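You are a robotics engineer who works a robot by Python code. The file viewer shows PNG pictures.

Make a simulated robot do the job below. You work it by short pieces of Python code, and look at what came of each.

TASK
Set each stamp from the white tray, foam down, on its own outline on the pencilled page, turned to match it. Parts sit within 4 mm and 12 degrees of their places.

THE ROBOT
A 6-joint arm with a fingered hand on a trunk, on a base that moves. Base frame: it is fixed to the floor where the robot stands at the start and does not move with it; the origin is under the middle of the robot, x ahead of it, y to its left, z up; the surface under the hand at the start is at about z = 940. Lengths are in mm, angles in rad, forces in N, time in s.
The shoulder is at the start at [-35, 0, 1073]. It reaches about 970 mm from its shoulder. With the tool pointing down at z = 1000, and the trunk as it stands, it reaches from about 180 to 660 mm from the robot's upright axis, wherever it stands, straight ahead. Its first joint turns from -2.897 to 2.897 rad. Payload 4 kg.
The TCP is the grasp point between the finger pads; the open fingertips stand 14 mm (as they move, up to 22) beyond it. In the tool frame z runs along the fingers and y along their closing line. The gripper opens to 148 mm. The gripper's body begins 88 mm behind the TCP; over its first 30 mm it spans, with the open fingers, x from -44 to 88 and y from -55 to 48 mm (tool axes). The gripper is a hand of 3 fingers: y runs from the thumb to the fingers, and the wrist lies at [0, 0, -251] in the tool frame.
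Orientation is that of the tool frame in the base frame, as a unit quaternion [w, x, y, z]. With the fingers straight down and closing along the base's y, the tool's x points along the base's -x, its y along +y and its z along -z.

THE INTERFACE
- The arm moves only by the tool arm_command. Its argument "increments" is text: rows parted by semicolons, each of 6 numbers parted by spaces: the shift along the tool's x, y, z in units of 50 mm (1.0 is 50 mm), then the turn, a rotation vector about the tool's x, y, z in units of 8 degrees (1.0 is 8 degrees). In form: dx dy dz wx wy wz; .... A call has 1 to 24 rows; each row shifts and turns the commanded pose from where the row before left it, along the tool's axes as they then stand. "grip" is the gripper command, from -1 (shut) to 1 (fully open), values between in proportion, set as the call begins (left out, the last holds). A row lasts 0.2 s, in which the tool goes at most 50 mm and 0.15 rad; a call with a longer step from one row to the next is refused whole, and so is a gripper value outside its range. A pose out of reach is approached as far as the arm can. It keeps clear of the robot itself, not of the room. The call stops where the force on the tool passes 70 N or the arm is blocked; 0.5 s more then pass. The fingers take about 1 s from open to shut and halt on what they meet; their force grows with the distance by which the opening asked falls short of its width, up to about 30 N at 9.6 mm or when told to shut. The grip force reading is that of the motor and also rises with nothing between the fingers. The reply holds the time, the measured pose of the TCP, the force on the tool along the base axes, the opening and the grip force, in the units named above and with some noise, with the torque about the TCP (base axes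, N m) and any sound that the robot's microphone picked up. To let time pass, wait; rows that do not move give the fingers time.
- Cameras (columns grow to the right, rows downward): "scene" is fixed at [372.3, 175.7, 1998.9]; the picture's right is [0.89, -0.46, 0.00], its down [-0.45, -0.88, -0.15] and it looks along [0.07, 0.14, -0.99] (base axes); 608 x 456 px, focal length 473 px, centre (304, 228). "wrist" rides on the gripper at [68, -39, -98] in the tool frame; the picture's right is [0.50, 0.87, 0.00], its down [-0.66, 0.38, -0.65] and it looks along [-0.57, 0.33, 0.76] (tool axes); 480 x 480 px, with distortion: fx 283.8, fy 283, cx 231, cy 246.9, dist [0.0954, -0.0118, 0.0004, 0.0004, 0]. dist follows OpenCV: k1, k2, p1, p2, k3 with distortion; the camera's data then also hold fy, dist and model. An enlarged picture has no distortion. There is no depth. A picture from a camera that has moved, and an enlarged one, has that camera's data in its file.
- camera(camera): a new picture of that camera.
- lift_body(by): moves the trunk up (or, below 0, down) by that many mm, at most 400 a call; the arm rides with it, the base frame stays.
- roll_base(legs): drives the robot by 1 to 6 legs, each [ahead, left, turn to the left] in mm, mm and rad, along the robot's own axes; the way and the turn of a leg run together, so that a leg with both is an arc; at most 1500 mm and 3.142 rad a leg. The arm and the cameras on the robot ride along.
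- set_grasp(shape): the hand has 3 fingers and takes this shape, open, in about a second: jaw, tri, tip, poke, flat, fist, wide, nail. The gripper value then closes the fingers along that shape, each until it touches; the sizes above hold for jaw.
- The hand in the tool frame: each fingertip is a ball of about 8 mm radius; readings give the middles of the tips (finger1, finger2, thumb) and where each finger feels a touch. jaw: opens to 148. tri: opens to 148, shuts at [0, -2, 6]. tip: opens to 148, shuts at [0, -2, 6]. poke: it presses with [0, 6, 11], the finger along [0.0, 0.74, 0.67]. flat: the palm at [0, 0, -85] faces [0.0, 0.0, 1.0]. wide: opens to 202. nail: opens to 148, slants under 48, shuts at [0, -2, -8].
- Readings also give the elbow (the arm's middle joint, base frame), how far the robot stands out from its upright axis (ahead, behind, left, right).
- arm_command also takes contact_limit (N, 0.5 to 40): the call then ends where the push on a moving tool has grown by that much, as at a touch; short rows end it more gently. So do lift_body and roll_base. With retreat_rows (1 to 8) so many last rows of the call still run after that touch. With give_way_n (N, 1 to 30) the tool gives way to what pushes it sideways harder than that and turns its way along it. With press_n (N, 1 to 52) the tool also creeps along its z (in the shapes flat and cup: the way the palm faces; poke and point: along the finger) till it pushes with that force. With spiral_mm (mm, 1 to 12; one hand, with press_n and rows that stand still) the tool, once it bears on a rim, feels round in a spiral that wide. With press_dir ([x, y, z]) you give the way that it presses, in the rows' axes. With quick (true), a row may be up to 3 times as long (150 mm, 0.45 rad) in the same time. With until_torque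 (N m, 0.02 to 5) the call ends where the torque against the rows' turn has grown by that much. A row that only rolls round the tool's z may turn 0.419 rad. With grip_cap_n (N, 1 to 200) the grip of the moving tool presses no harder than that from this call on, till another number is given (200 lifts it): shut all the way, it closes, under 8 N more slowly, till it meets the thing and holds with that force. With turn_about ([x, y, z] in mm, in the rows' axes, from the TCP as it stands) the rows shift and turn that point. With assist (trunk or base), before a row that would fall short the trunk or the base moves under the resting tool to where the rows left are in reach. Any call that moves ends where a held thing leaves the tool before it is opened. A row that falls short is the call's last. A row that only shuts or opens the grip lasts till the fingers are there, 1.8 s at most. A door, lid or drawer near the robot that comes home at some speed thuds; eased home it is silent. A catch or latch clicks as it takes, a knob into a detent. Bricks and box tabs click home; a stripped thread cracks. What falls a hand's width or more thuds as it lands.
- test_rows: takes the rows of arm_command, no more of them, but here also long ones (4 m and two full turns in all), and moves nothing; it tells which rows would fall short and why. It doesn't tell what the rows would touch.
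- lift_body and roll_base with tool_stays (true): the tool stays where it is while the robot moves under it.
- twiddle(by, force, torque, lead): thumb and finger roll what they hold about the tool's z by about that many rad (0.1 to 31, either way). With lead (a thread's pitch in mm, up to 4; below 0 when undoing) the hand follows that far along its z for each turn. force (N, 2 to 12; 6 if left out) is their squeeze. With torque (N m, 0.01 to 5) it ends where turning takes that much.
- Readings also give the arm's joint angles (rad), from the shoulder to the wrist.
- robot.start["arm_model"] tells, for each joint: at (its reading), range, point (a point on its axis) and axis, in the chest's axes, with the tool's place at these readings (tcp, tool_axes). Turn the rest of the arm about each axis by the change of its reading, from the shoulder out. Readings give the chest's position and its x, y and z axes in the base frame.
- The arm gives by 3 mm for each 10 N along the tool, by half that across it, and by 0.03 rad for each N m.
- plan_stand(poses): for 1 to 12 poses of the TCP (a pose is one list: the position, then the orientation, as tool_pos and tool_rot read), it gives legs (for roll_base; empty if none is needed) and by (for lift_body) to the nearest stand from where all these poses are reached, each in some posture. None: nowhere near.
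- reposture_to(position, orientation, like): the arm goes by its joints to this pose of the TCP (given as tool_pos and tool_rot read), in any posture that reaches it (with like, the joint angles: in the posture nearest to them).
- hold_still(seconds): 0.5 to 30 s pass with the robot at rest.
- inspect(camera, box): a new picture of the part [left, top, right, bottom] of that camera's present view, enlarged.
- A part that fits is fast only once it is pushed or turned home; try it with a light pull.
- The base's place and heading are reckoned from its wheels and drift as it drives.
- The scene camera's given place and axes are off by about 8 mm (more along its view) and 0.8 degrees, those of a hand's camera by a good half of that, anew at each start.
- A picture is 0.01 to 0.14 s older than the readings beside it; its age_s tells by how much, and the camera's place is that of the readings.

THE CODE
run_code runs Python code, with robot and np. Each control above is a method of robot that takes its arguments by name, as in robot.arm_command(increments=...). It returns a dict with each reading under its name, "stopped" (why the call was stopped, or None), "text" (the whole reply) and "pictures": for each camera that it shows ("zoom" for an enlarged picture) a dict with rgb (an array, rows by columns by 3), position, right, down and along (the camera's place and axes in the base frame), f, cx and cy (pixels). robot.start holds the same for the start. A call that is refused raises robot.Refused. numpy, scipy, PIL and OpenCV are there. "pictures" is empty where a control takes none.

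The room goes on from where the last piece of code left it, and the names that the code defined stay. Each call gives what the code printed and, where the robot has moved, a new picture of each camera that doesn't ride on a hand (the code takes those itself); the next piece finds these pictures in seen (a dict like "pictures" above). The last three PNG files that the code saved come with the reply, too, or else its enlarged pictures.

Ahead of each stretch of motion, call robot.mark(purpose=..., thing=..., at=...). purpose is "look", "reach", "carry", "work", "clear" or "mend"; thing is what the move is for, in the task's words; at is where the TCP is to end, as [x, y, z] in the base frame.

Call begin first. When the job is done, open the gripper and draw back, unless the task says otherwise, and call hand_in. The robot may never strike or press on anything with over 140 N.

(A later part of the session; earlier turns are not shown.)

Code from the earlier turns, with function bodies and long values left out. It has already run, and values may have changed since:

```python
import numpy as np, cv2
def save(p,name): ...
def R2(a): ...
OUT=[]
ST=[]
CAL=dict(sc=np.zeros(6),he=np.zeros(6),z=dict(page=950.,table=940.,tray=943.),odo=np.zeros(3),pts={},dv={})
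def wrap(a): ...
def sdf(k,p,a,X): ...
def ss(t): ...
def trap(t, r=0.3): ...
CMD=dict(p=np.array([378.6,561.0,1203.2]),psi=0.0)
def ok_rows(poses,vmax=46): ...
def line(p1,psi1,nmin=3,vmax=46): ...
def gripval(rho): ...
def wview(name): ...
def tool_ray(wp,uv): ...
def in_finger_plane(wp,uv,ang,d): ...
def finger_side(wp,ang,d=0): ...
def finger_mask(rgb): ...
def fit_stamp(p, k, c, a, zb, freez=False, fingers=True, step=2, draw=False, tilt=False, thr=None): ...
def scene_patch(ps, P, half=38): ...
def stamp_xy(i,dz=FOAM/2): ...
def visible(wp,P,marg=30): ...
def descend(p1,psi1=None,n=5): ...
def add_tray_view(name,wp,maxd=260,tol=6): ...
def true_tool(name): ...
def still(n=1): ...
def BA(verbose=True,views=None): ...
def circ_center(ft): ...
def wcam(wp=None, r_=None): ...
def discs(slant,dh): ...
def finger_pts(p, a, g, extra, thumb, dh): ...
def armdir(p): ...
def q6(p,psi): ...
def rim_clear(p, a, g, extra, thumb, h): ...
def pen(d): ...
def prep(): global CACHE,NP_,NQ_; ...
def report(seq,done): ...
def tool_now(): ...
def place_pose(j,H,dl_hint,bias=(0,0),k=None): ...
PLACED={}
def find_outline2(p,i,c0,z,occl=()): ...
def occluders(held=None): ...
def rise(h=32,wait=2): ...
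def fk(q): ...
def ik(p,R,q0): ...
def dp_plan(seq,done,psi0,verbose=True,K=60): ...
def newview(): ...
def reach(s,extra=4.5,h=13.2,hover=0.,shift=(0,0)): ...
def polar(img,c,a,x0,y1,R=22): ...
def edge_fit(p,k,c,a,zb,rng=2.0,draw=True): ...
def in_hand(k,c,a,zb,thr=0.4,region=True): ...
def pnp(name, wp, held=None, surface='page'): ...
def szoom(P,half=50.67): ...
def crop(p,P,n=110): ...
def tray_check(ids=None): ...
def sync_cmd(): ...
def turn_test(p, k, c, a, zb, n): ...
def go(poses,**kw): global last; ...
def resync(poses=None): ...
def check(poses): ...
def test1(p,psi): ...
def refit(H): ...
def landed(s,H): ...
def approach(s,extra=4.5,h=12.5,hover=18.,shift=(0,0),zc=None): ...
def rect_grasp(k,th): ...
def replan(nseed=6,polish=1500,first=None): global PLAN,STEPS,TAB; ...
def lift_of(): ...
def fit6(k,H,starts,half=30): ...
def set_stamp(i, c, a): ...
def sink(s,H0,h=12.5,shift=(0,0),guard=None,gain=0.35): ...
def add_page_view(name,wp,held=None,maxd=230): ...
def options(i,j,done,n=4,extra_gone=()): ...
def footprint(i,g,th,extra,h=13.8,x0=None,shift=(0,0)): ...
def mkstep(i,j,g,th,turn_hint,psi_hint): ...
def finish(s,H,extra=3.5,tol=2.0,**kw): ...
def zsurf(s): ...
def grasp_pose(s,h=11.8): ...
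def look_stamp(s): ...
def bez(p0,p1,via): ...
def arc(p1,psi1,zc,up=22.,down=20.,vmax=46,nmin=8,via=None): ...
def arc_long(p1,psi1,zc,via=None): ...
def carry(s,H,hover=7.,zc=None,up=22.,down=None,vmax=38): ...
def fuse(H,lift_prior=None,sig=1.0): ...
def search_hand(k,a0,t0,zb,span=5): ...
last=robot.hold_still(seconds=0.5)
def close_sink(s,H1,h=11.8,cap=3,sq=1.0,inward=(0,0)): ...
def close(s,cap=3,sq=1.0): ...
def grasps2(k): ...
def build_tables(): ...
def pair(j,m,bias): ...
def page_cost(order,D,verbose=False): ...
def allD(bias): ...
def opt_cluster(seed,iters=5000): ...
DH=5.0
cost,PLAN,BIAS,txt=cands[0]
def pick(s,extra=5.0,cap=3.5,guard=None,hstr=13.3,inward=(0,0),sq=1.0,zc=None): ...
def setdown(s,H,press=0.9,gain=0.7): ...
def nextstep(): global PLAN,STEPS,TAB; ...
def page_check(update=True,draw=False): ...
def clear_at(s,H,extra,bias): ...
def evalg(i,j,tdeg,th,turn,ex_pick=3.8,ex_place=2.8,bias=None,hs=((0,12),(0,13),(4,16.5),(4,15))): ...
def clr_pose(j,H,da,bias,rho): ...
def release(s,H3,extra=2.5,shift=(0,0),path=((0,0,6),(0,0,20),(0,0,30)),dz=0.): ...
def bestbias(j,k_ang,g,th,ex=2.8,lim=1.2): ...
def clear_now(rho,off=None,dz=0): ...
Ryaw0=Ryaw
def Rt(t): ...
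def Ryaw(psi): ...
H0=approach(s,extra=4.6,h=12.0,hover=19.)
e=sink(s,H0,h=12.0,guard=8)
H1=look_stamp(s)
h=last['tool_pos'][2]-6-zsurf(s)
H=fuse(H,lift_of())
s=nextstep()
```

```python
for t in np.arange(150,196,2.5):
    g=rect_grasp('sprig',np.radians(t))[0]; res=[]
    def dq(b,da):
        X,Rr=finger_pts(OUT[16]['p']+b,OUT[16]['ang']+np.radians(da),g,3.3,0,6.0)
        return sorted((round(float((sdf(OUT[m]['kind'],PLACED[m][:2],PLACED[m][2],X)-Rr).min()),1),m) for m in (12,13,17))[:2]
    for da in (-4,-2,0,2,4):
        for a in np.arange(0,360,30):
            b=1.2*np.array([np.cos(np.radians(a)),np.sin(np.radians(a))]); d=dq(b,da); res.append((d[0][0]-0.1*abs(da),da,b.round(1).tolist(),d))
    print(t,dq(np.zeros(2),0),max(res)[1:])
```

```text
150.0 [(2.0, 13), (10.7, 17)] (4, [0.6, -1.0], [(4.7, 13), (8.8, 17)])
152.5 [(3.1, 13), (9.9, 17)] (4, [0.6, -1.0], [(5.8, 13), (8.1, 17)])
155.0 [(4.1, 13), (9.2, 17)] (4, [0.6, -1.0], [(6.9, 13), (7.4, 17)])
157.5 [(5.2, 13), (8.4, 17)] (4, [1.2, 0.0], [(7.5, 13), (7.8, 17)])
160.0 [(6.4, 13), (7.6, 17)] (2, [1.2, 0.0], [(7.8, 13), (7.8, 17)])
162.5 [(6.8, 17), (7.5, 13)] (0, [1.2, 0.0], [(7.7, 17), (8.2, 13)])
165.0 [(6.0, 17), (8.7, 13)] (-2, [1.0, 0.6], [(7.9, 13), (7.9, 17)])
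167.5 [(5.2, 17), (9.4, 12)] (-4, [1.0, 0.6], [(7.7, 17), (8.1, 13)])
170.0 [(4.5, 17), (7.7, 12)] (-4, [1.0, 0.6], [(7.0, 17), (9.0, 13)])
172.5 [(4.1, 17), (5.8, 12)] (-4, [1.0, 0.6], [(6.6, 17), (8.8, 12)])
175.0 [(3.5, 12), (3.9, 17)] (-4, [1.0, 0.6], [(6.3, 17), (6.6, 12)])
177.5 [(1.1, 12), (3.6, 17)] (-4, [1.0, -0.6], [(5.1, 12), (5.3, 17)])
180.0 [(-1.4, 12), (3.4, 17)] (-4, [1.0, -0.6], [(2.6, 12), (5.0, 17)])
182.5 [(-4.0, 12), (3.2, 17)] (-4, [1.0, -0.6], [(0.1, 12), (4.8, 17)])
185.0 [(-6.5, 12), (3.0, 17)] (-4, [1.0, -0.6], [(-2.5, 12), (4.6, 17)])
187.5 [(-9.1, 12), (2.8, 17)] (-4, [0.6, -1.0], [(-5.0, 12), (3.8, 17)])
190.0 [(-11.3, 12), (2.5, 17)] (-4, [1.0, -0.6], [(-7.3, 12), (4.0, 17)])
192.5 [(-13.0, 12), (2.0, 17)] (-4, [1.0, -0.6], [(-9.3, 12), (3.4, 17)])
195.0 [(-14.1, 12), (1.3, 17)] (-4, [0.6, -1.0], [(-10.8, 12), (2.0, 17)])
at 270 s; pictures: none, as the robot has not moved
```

```python
g=rect_grasp('sprig',np.radians(177.5))[0]; s=mkstep(5,16,g,0,-41,-44); BIAS[16]=np.array([0.6,-0.2])
_a0,_a1=CMD['psi'],s['psi']
def Ryaw(psi): return Rt(0.033*float(np.clip((psi-_a1)/(_a0-_a1),0,1)))@Ryaw0(psi)
try: H0=approach(s,extra=5.6,h=11.5,hover=19.5)
finally:
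    if abs(CMD['psi']-_a1)<1e-6: Ryaw=Ryaw0
e=sink(s,H0,h=11.3); H1=look_stamp(s); save(np.hstack([H0['im'],H1['im']]),'a.png')
tp,tR,ps=tool_now(); print('grasp centre - tool (tool axes)',(tR.T@np.r_[H1['X'][:2]+R2(H1['ang'])@s['g'][1]-tp[:2],0]).round(1),np.degrees(H1['a']).round(1),np.degrees(ST[5]['ang']-s['psi']).round(1))
ims=page_check()
```

```text
step 5 16 psi -44.0 turn -41.0 q6 -0.76 0.48
reach rows 15 read-cmd [-1.2 -2.1  2. ] yaw 0.0 tips [35.1 34.6 34.6]
stamp minus map [-0.47  0.16] 0.1 in tool [ 1.99 -4.38 39.62] q 0.77
hover err [-0.8 -2.2  2. ] at grasp: err [-1.8 -1.5 -0.6] read-cmd [-2.1 -2.2 -0.2] h 10.7 F [0.3, -1.0, -0.7] None
stamp minus map [-1.1  -0.29] 0.2 in tool [ 1.29 -5.02 16.72] q 0.74
grasp centre - tool (tool axes) [0.4 1.3 0. ] 92.7 92.5
8:(-0.6,-0.6,0.7°,q0.90) 5:(1.1,-0.4,-2.0°,q0.88) 6:(1.3,-0.7,-1.4°,q0.86) 4:(0.5,-0.5,1.9°,q0.84) 2:(0.5,0.7,2.1°,q0.86) 14:(1.0,-1.2,-0.7°,q0.91) 1:(0.3,0.5,-2.5°,q0.83) 7:(-0.1,0.6,-0.5°,q0.87) 0:(1.1,-0.2,0.6°,q0.80) 12:(1.4,-1.2,1.1°,q0.90) 18:(-0.1,-1.5,1.0°,q0.76) 17:(0.4,-2.0,-0.4°,q0.88) 13:(-1.7,-1.9,4.4°,q0.90) 3:(1.6,-0.4,1.8°,q0.89) 15:(0.3,-0.8,-0.5°,q0.87) 9:(-0.5,-0.6,0.5°,q0.86) 11:(-0.7,-0.1,-0.7°,q0.92) 10:(-0.2,-1.9,2.1°,q0.91)
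at 274 s; pictures: scene, a.png
```

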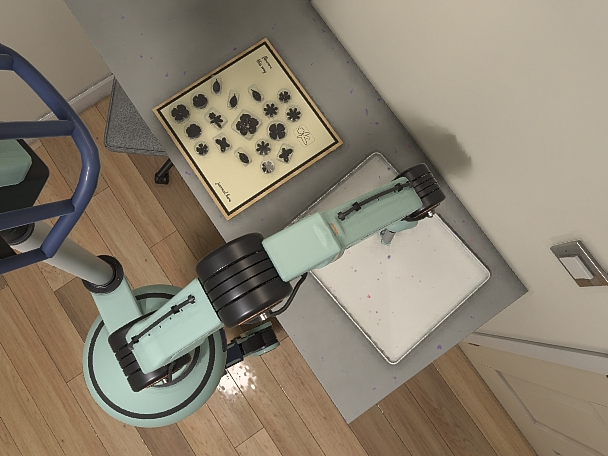

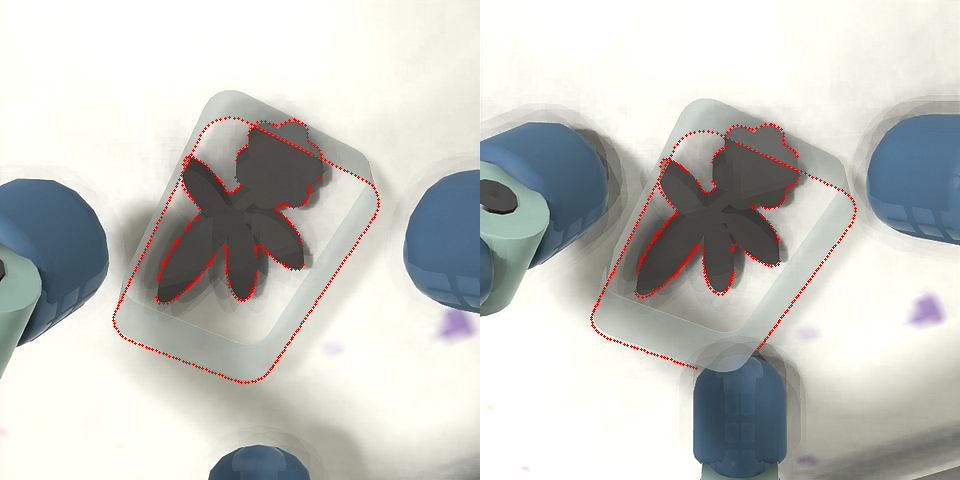

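```python
H=close(s,cap=3.0,sq=2.4); save(H['im'],'a.png')
assert last.get('touch') and all(t is not None for t in last['touch'])
H=fuse(H,lift_of()); print(np.degrees(H['a']).round(1),clear_at(s,H,3.3,BIAS[16]))
```

```text
closed: width 42.0 force 3.3 F [-0.5, 0.1, -0.1] tips [[22.8, 13.7, 5.5], [-22.8, 14.0, 4.8], [0.1, -28.6, 6.4]] touch [[22.1, 6.5, 5.1], [-17.1, 10.0, 4.9], [0.3, -22.0, 5.8]]
stamp minus map [-3.36 -0.37] 4.3 in tool [ 2.99 -6.65 16.72] q 0.76
   fused [ 3.43 -6.87 16.09] dz -0.62 contact heights [np.float64(11.0), np.float64(11.2), np.float64(10.3)]
96.8 [('f1', 60, [(6.7, 12), (42.1, 13)]), ('f2', 300, [(50.5, 17), (62.0, 12)]), ('th', 180, [(3.7, 17), (12.6, 13)])]
at 275 s; pictures: scene, a.png
```

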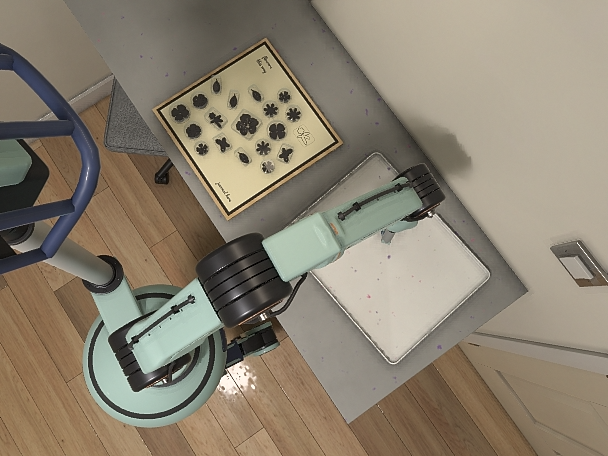

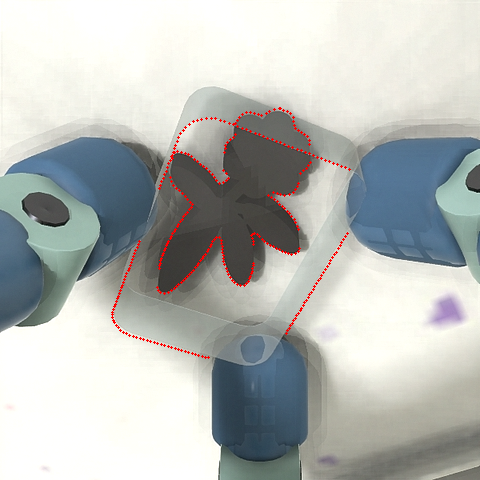

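```python
def tfam(t):
    g=rect_grasp('sprig',np.radians(t))[0]; a=np.radians(270-t); return Ryaw0(0.).T@np.r_[-R2(a)@g[1],0],a
t1,a1_=tfam(173.2); t2,a2_=tfam(165); print(t1.round(1),t2.round(1))
Hp=dict(H); Hp['t']=H['t']+t2-t1; Hp['a']=H['a']+a2_-a1_; s['dl']=np.radians(-50)
H2=carry(s,Hp,hover=6.,vmax=46); 
t0=H2['t']-[0,0,11.3]
out,im=fit6('sprig',H2,[np.r_[t0,a_,b_,H2['a']+c_] for a_ in (0,.1,-.1) for b_ in (0,.1,-.1) for c_ in (0,)],half=40)
for q,x in out[:3]: print(round(q,3),x[:3].round(2),np.degrees(x[3:]).round(1))
print(np.degrees(H2['a']).round(1)); save(np.hstack([H2['im'],im]),'a.png')
```

```text
[ 2.5 -5.8  0. ] [ 3.6 -4.5  0. ]
carry rows 14 read-cmd [-0.6 -1.4  1.7] F [-0.1, 0.1, -0.3] width 38.8 3.7 slip [ 1.86 -0.05 -0.  ] 3.5 q 0.62
   tips [[22.4, 13.0, 6.2], [-21.8, 11.4, 5.2], [0.2, -26.1, 5.2]] touch [[20.8, 7.7, 5.0], [-13.9, 9.0, 4.9], [2.5, -20.2, 6.2]]
   fused [ 6.5  -5.19 16.2 ] dz 0.11 contact heights [np.float64(11.2), np.float64(11.3), np.float64(10.0)]
0.687 [ 4.91 -4.66  7.15] [  1.1   2.5 107.8]
0.686 [ 5.19 -4.7   6.84] [  1.4   2.7 107.9]
0.674 [ 5.18 -4.5   6.78] [  1.6   2.7 107.3]
108.4
at 279 s; pictures: scene, a.png
```

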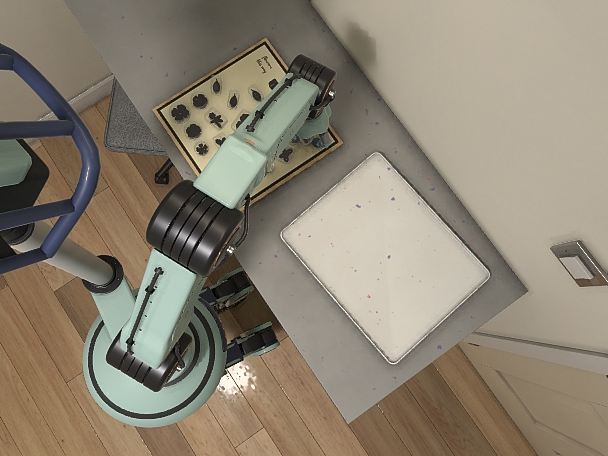

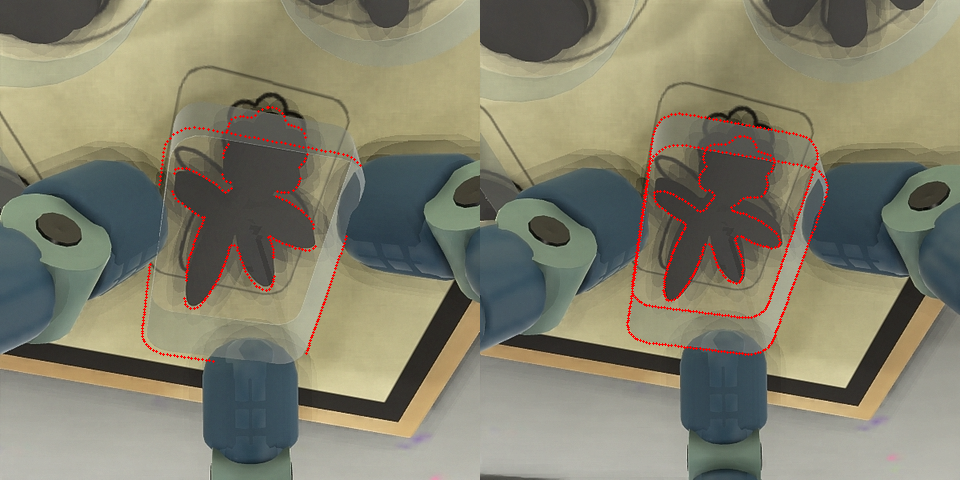

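```python
H2['t']=np.array([5.9,-4.8,17.0]); H2['a']=H2['a']+np.radians(0.6); BIAS[16]=np.zeros(2)
H3=setdown(s,H2,press=0.9,gain=0.6); save(H3['im'],'a.png'); print('read-cmd',(tool_now()[0]-CMD['p']).round(1),last['touch'],last['fingertips'],last['width'],last['grasp_force'])
print(clear_now(30.0))
```

```text
outlines seen 0 
hover err [-0.6 -1.4  1.7] final move [-1.6 -0.7 -7.5] -4.0
   outlines seen 0 
landed F [0.0, -0.2, 2.3] foam height 0.4 offset [ 1.05 -0.51] by hand [0.75 0.26] angle 0.1 q 0.75
read-cmd [ 0.4 -0.7  1.9] [[21.1, 6.9, 5.1], [-14.4, 8.8, 4.9], [1.9, -19.8, 4.9]] [[23.1, 12.9, 5.9], [-21.1, 11.8, 5.9], [0.2, -26.1, 5.2]] 39.0 2.4
[[(15.3, 12), (45.1, 13)], [(41.6, 17), (64.0, 13)], [(6.4, 17), (8.9, 13)]]
at 280 s; pictures: scene, a.png
```

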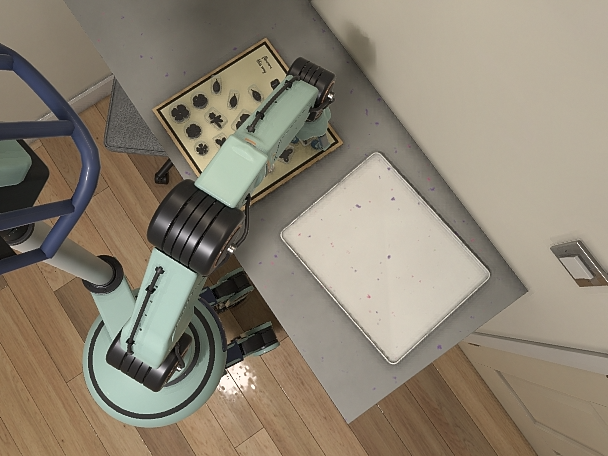

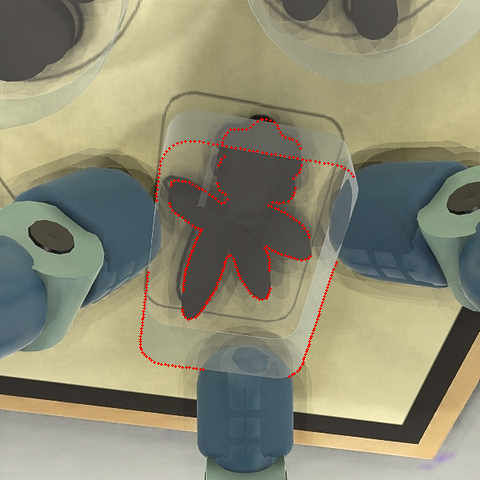

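```python
H4=release(s,H3,extra=3.0,shift=(0,0),dz=1.0,path=((0,0,7),(0,0,22),(0,0,42))); save(H4['im'],'a.png')
p0=CMD['p'].copy(); a0=CMD['psi']; p1=np.array([500.,240.,1090.]); n=10; t=np.arange(1,n+1)/n
poses=[(np.r_[p0[:2]+(p1-p0)[:2]*u,p0[2]+(p1[2]-p0[2])*w],a0) for u,w in zip(trap(t,0.3),1-(1-t)**2)]
assert ok_rows(poses); tt=check(poses); print(tt); assert tt.startswith('every')
robot.mark(purpose='clear',thing='stamps on the page',at=[float(v) for v in p1])
go(poses,grip=1.0); print(last['stopped'],last['tool_pos'],last['width'])
ims=page_check()
while len(ims)%5: ims.append(np.zeros_like(ims[0]))
save(np.vstack([np.hstack(ims[r:r+5]) for r in range(0,len(ims),5)]),'b.png')
```

```text
outlines seen 0 
released: offset [ 0.87 -0.23] angle 0.9 q 0.78 tips [31.3 31.  31.2]
every row is in reach
None [500.5, 236.5, 1091.3] 147.7
8:(-0.6,-0.6,0.7°,q0.90) 5:(1.1,-0.4,-2.0°,q0.89) 6:(1.3,-0.8,-1.3°,q0.87) 4:(0.5,-0.5,1.9°,q0.84) 2:(0.5,0.7,2.1°,q0.86) 14:(1.0,-1.2,-0.5°,q0.88) 1:(0.3,0.4,-2.5°,q0.83) 7:(-0.1,0.6,-0.6°,q0.87) 0:(1.1,-0.2,0.6°,q0.81) 12:(1.4,-1.2,0.9°,q0.90) 18:(-0.5,-1.6,0.3°,q0.77) 17:(0.4,-2.0,-0.6°,q0.81) 13:(-1.6,-1.9,4.4°,q0.89) 3:(1.6,-0.4,1.8°,q0.90) 15:(0.1,-0.8,0.1°,q0.86) 9:(-0.5,-0.5,0.6°,q0.85) 11:(-0.7,-0.1,-0.7°,q0.92) 10:(-0.2,-1.8,0.7°,q0.91) 16:(1.1,-0.3,1.4°,q0.84)
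at 284 s; pictures: scene, a.png, b.png
```

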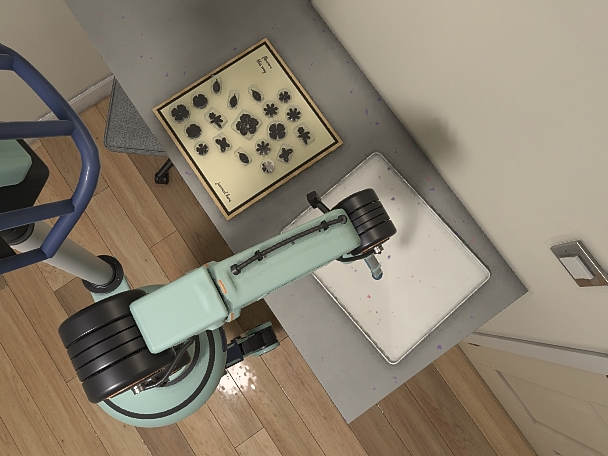

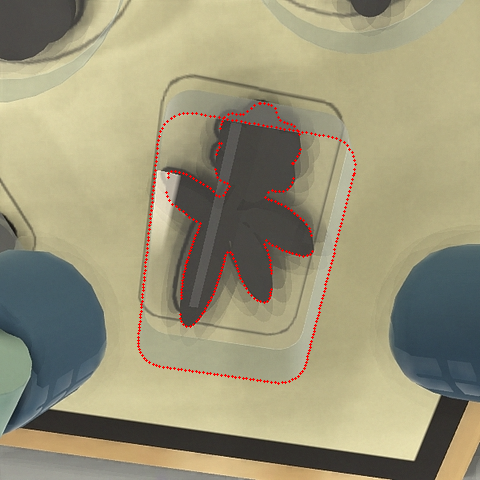

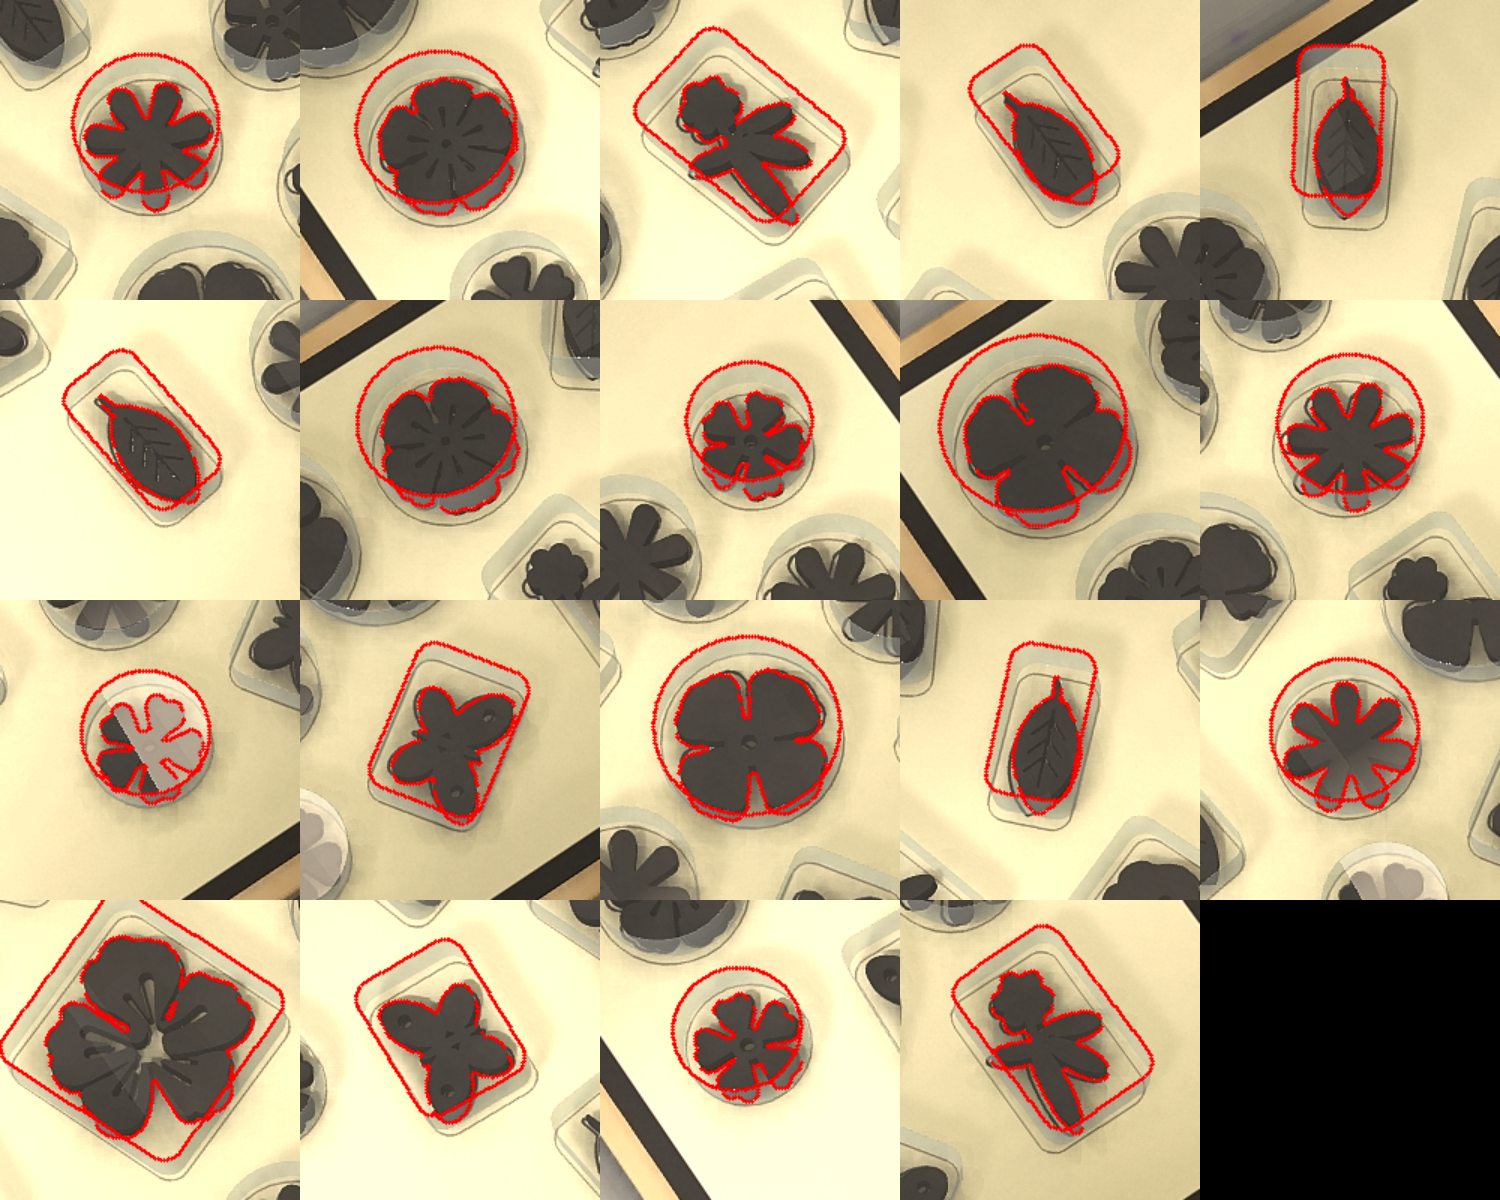

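```python
zp=CAL['z']['page']
for j,v in PLACED.items():
    k=OUT[j]['kind']; n={'poppy':4,'blos':5,'small':5,'daisy':7,'hib':4}.get(k)
    if n is None: continue
    P=np.r_[v[:2],zp]; r=[]
    for rep in range(2):
        pc=crop(szoom(P),P,130); r.append(turn_test(pc,k,v[:2],v[2],zp,n))
    print(j,k,'outline',round(np.degrees(OUT[j]['ang']))%360,[(a[0],round((a[2]+b[2])/2,3)) for a,b in zip(*r)])
a=robot.start['pictures']['scene']['rgb'].astype(np.float32).mean(2)
b=np.mean([robot.camera(camera='scene')['pictures']['scene']['rgb'].astype(np.float32).mean(2) for _ in range(4)],0)
for nm,(x,y) in dict(page_top=(266,52),page_right=(330,143),page_left=(165,110),page_bottom=(228,203),tray_top=(376,162),tray_right=(480,278),tray_bottom=(390,352)).items():
    A=a[y-16:y+16,x-16:x+16].copy(); B=b[y-16:y+16,x-16:x+16].copy()
    try:
        cc,W=cv2.findTransformECC(A,B,np.eye(2,3,dtype=np.float32),cv2.MOTION_TRANSLATION,(3,100,1e-5),None,3); print(nm,W[:,2].round(2),round(cc,3))
    except Exception as e: print(nm,'n/a')
z=robot.inspect(camera='scene',box=[130,30,370,225])['pictures']['zoom']; save(cv2.resize(z['rgb'],None,fx=1.8,fy=1.8,interpolation=cv2.INTER_CUBIC),'a.png')
save(np.hstack([robot.start['pictures']['scene']['rgb'],robot.camera(camera='scene')['pictures']['scene']['rgb']]),'b.png')
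```

```text
8 daisy outline 0 [(308, 0.146), (360, 0.132), (51, 0.126), (103, 0.133), (154, 0.14), (206, 0.125), (257, 0.116)]
5 blos outline 94 [(92, 0.172), (164, 0.247), (236, 0.271), (308, 0.26), (20, 0.246)]
1 blos outline 0 [(360, 0.172), (72, 0.242), (144, 0.241), (215, 0.284), (288, 0.207)]
7 small outline 0 [(360, 0.161), (72, 0.174), (144, 0.156), (216, 0.174), (288, 0.168)]
0 poppy outline 0 [(1, 0.164), (90, 0.212), (181, 0.237), (271, 0.235)]
12 daisy outline 359 [(256, 0.141), (308, 0.158), (359, 0.133), (51, 0.148), (102, 0.14), (153, 0.146), (205, 0.143)]
18 small outline 357 [(69, 0.113), (141, 0.123), (213, 0.119), (285, 0.109), (357, 0.107)]
13 poppy outline 325 [(328, 0.222), (58, 0.242), (147, 0.269), (238, 0.277)]
15 daisy outline 23 [(126, 0.123), (178, 0.138), (229, 0.133), (280, 0.119), (332, 0.145), (23, 0.133), (75, 0.137)]
9 hib outline 28 [(28, 0.129), (118, 0.322), (211, 0.292), (303, 0.318)]
10 small outline 184 [(112, 0.118), (184, 0.116), (256, 0.111), (328, 0.11), (40, 0.123)]
page_top [0.04 0.02] 0.99
page_right [ 0. -0.] 0.976
page_left [-0.18  0.07] 0.521
page_bottom [-0.14 -0.03] 0.824
tray_top [-0.92  0.94] 0.437
tray_right [-0.18  0.05] 0.763
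tray_bottom [ 0.04 -0.02] 0.995
at 284 s; pictures: a.png, b.png
```

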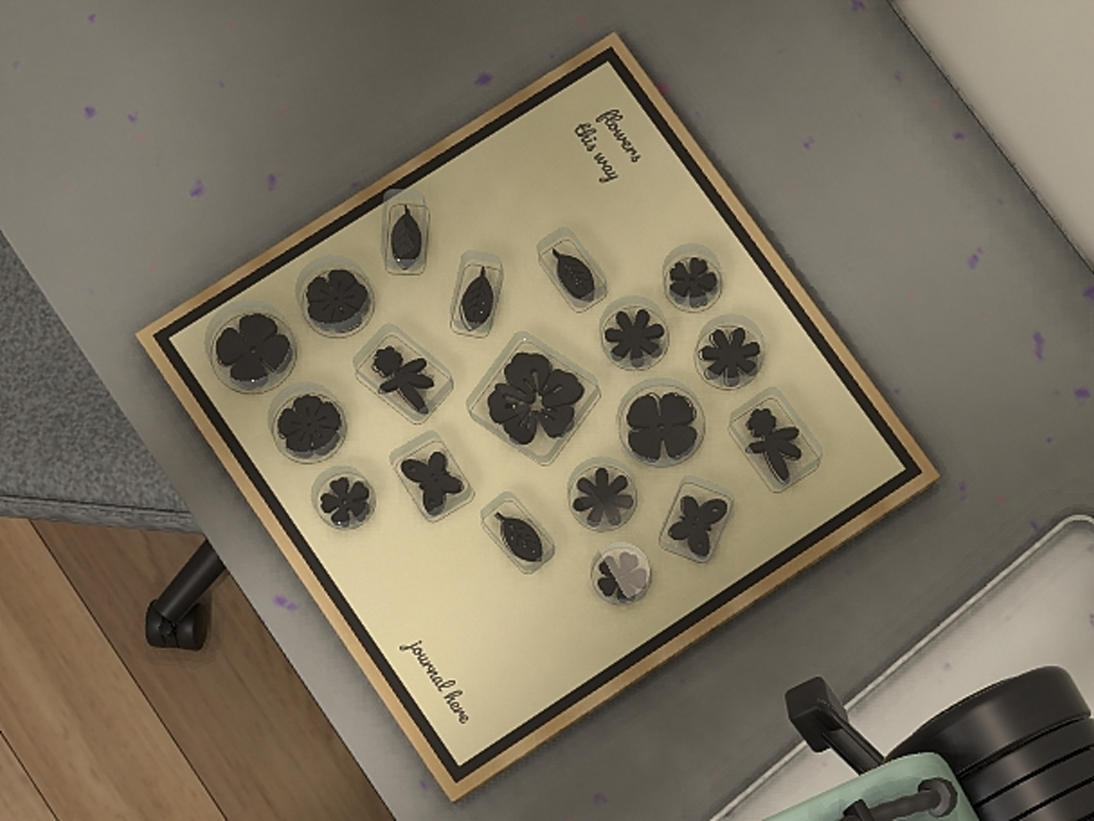

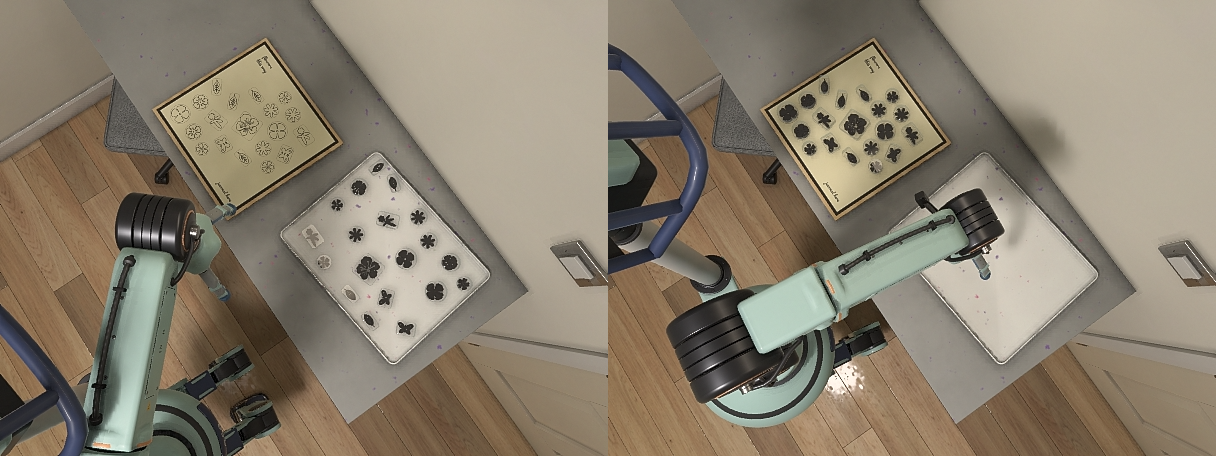

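```python
for j in (13,0):
    v=PLACED[j]; P=np.r_[v[:2],zp]; pcs=[crop(szoom(P),P,130) for _ in range(6)]
    pc=dict(pcs[0]); pc['rgb']=np.mean([p['rgb'] for p in pcs],0).astype(np.uint8)
    print(j,turn_test(pc,'poppy',v[:2],v[2],zp,4)); print('  single',np.mean([[a[1:] for a in turn_test(p,'poppy',v[:2],v[2],zp,4)] for p in pcs],0).round(3).tolist())
    if j==13:
        ims=[]
        for m in range(4):
            x,q,im=edge_fit(pc,'poppy',v[:2],v[2]+m*np.pi/2,zp,rng=1.7); ims.append(cv2.resize(im,(480,480),interpolation=cv2.INTER_CUBIC)); print('  turn',m,round(q,3))
        save(np.vstack([np.hstack(ims[:2]),np.hstack(ims[2:])]),'a.png')
```

```text
13 [(328, 0.214, 0.222), (58, 0.252, 0.243), (147, 0.32, 0.269), (238, 0.301, 0.272)]
  single [[0.214, 0.222], [0.253, 0.243], [0.321, 0.269], [0.317, 0.274]]
  turn 0 0.887
  turn 1 0.852
  turn 2 0.815
  turn 3 0.844
0 [(1, 0.14, 0.168), (90, 0.221, 0.215), (181, 0.248, 0.241), (271, 0.238, 0.236)]
  single [[0.136, 0.167], [0.216, 0.214], [0.243, 0.239], [0.232, 0.234]]
at 284 s; pictures: a.png
```

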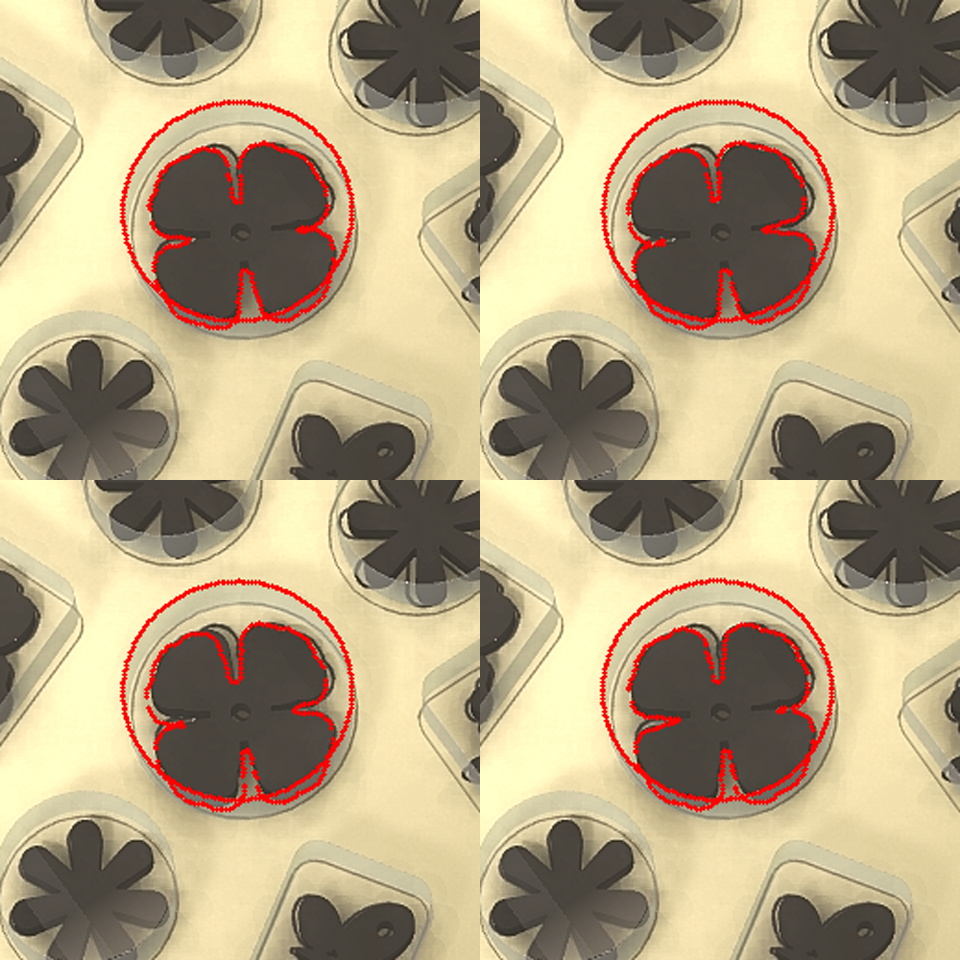

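Request:
hand_in()

```text
Handed in.
```

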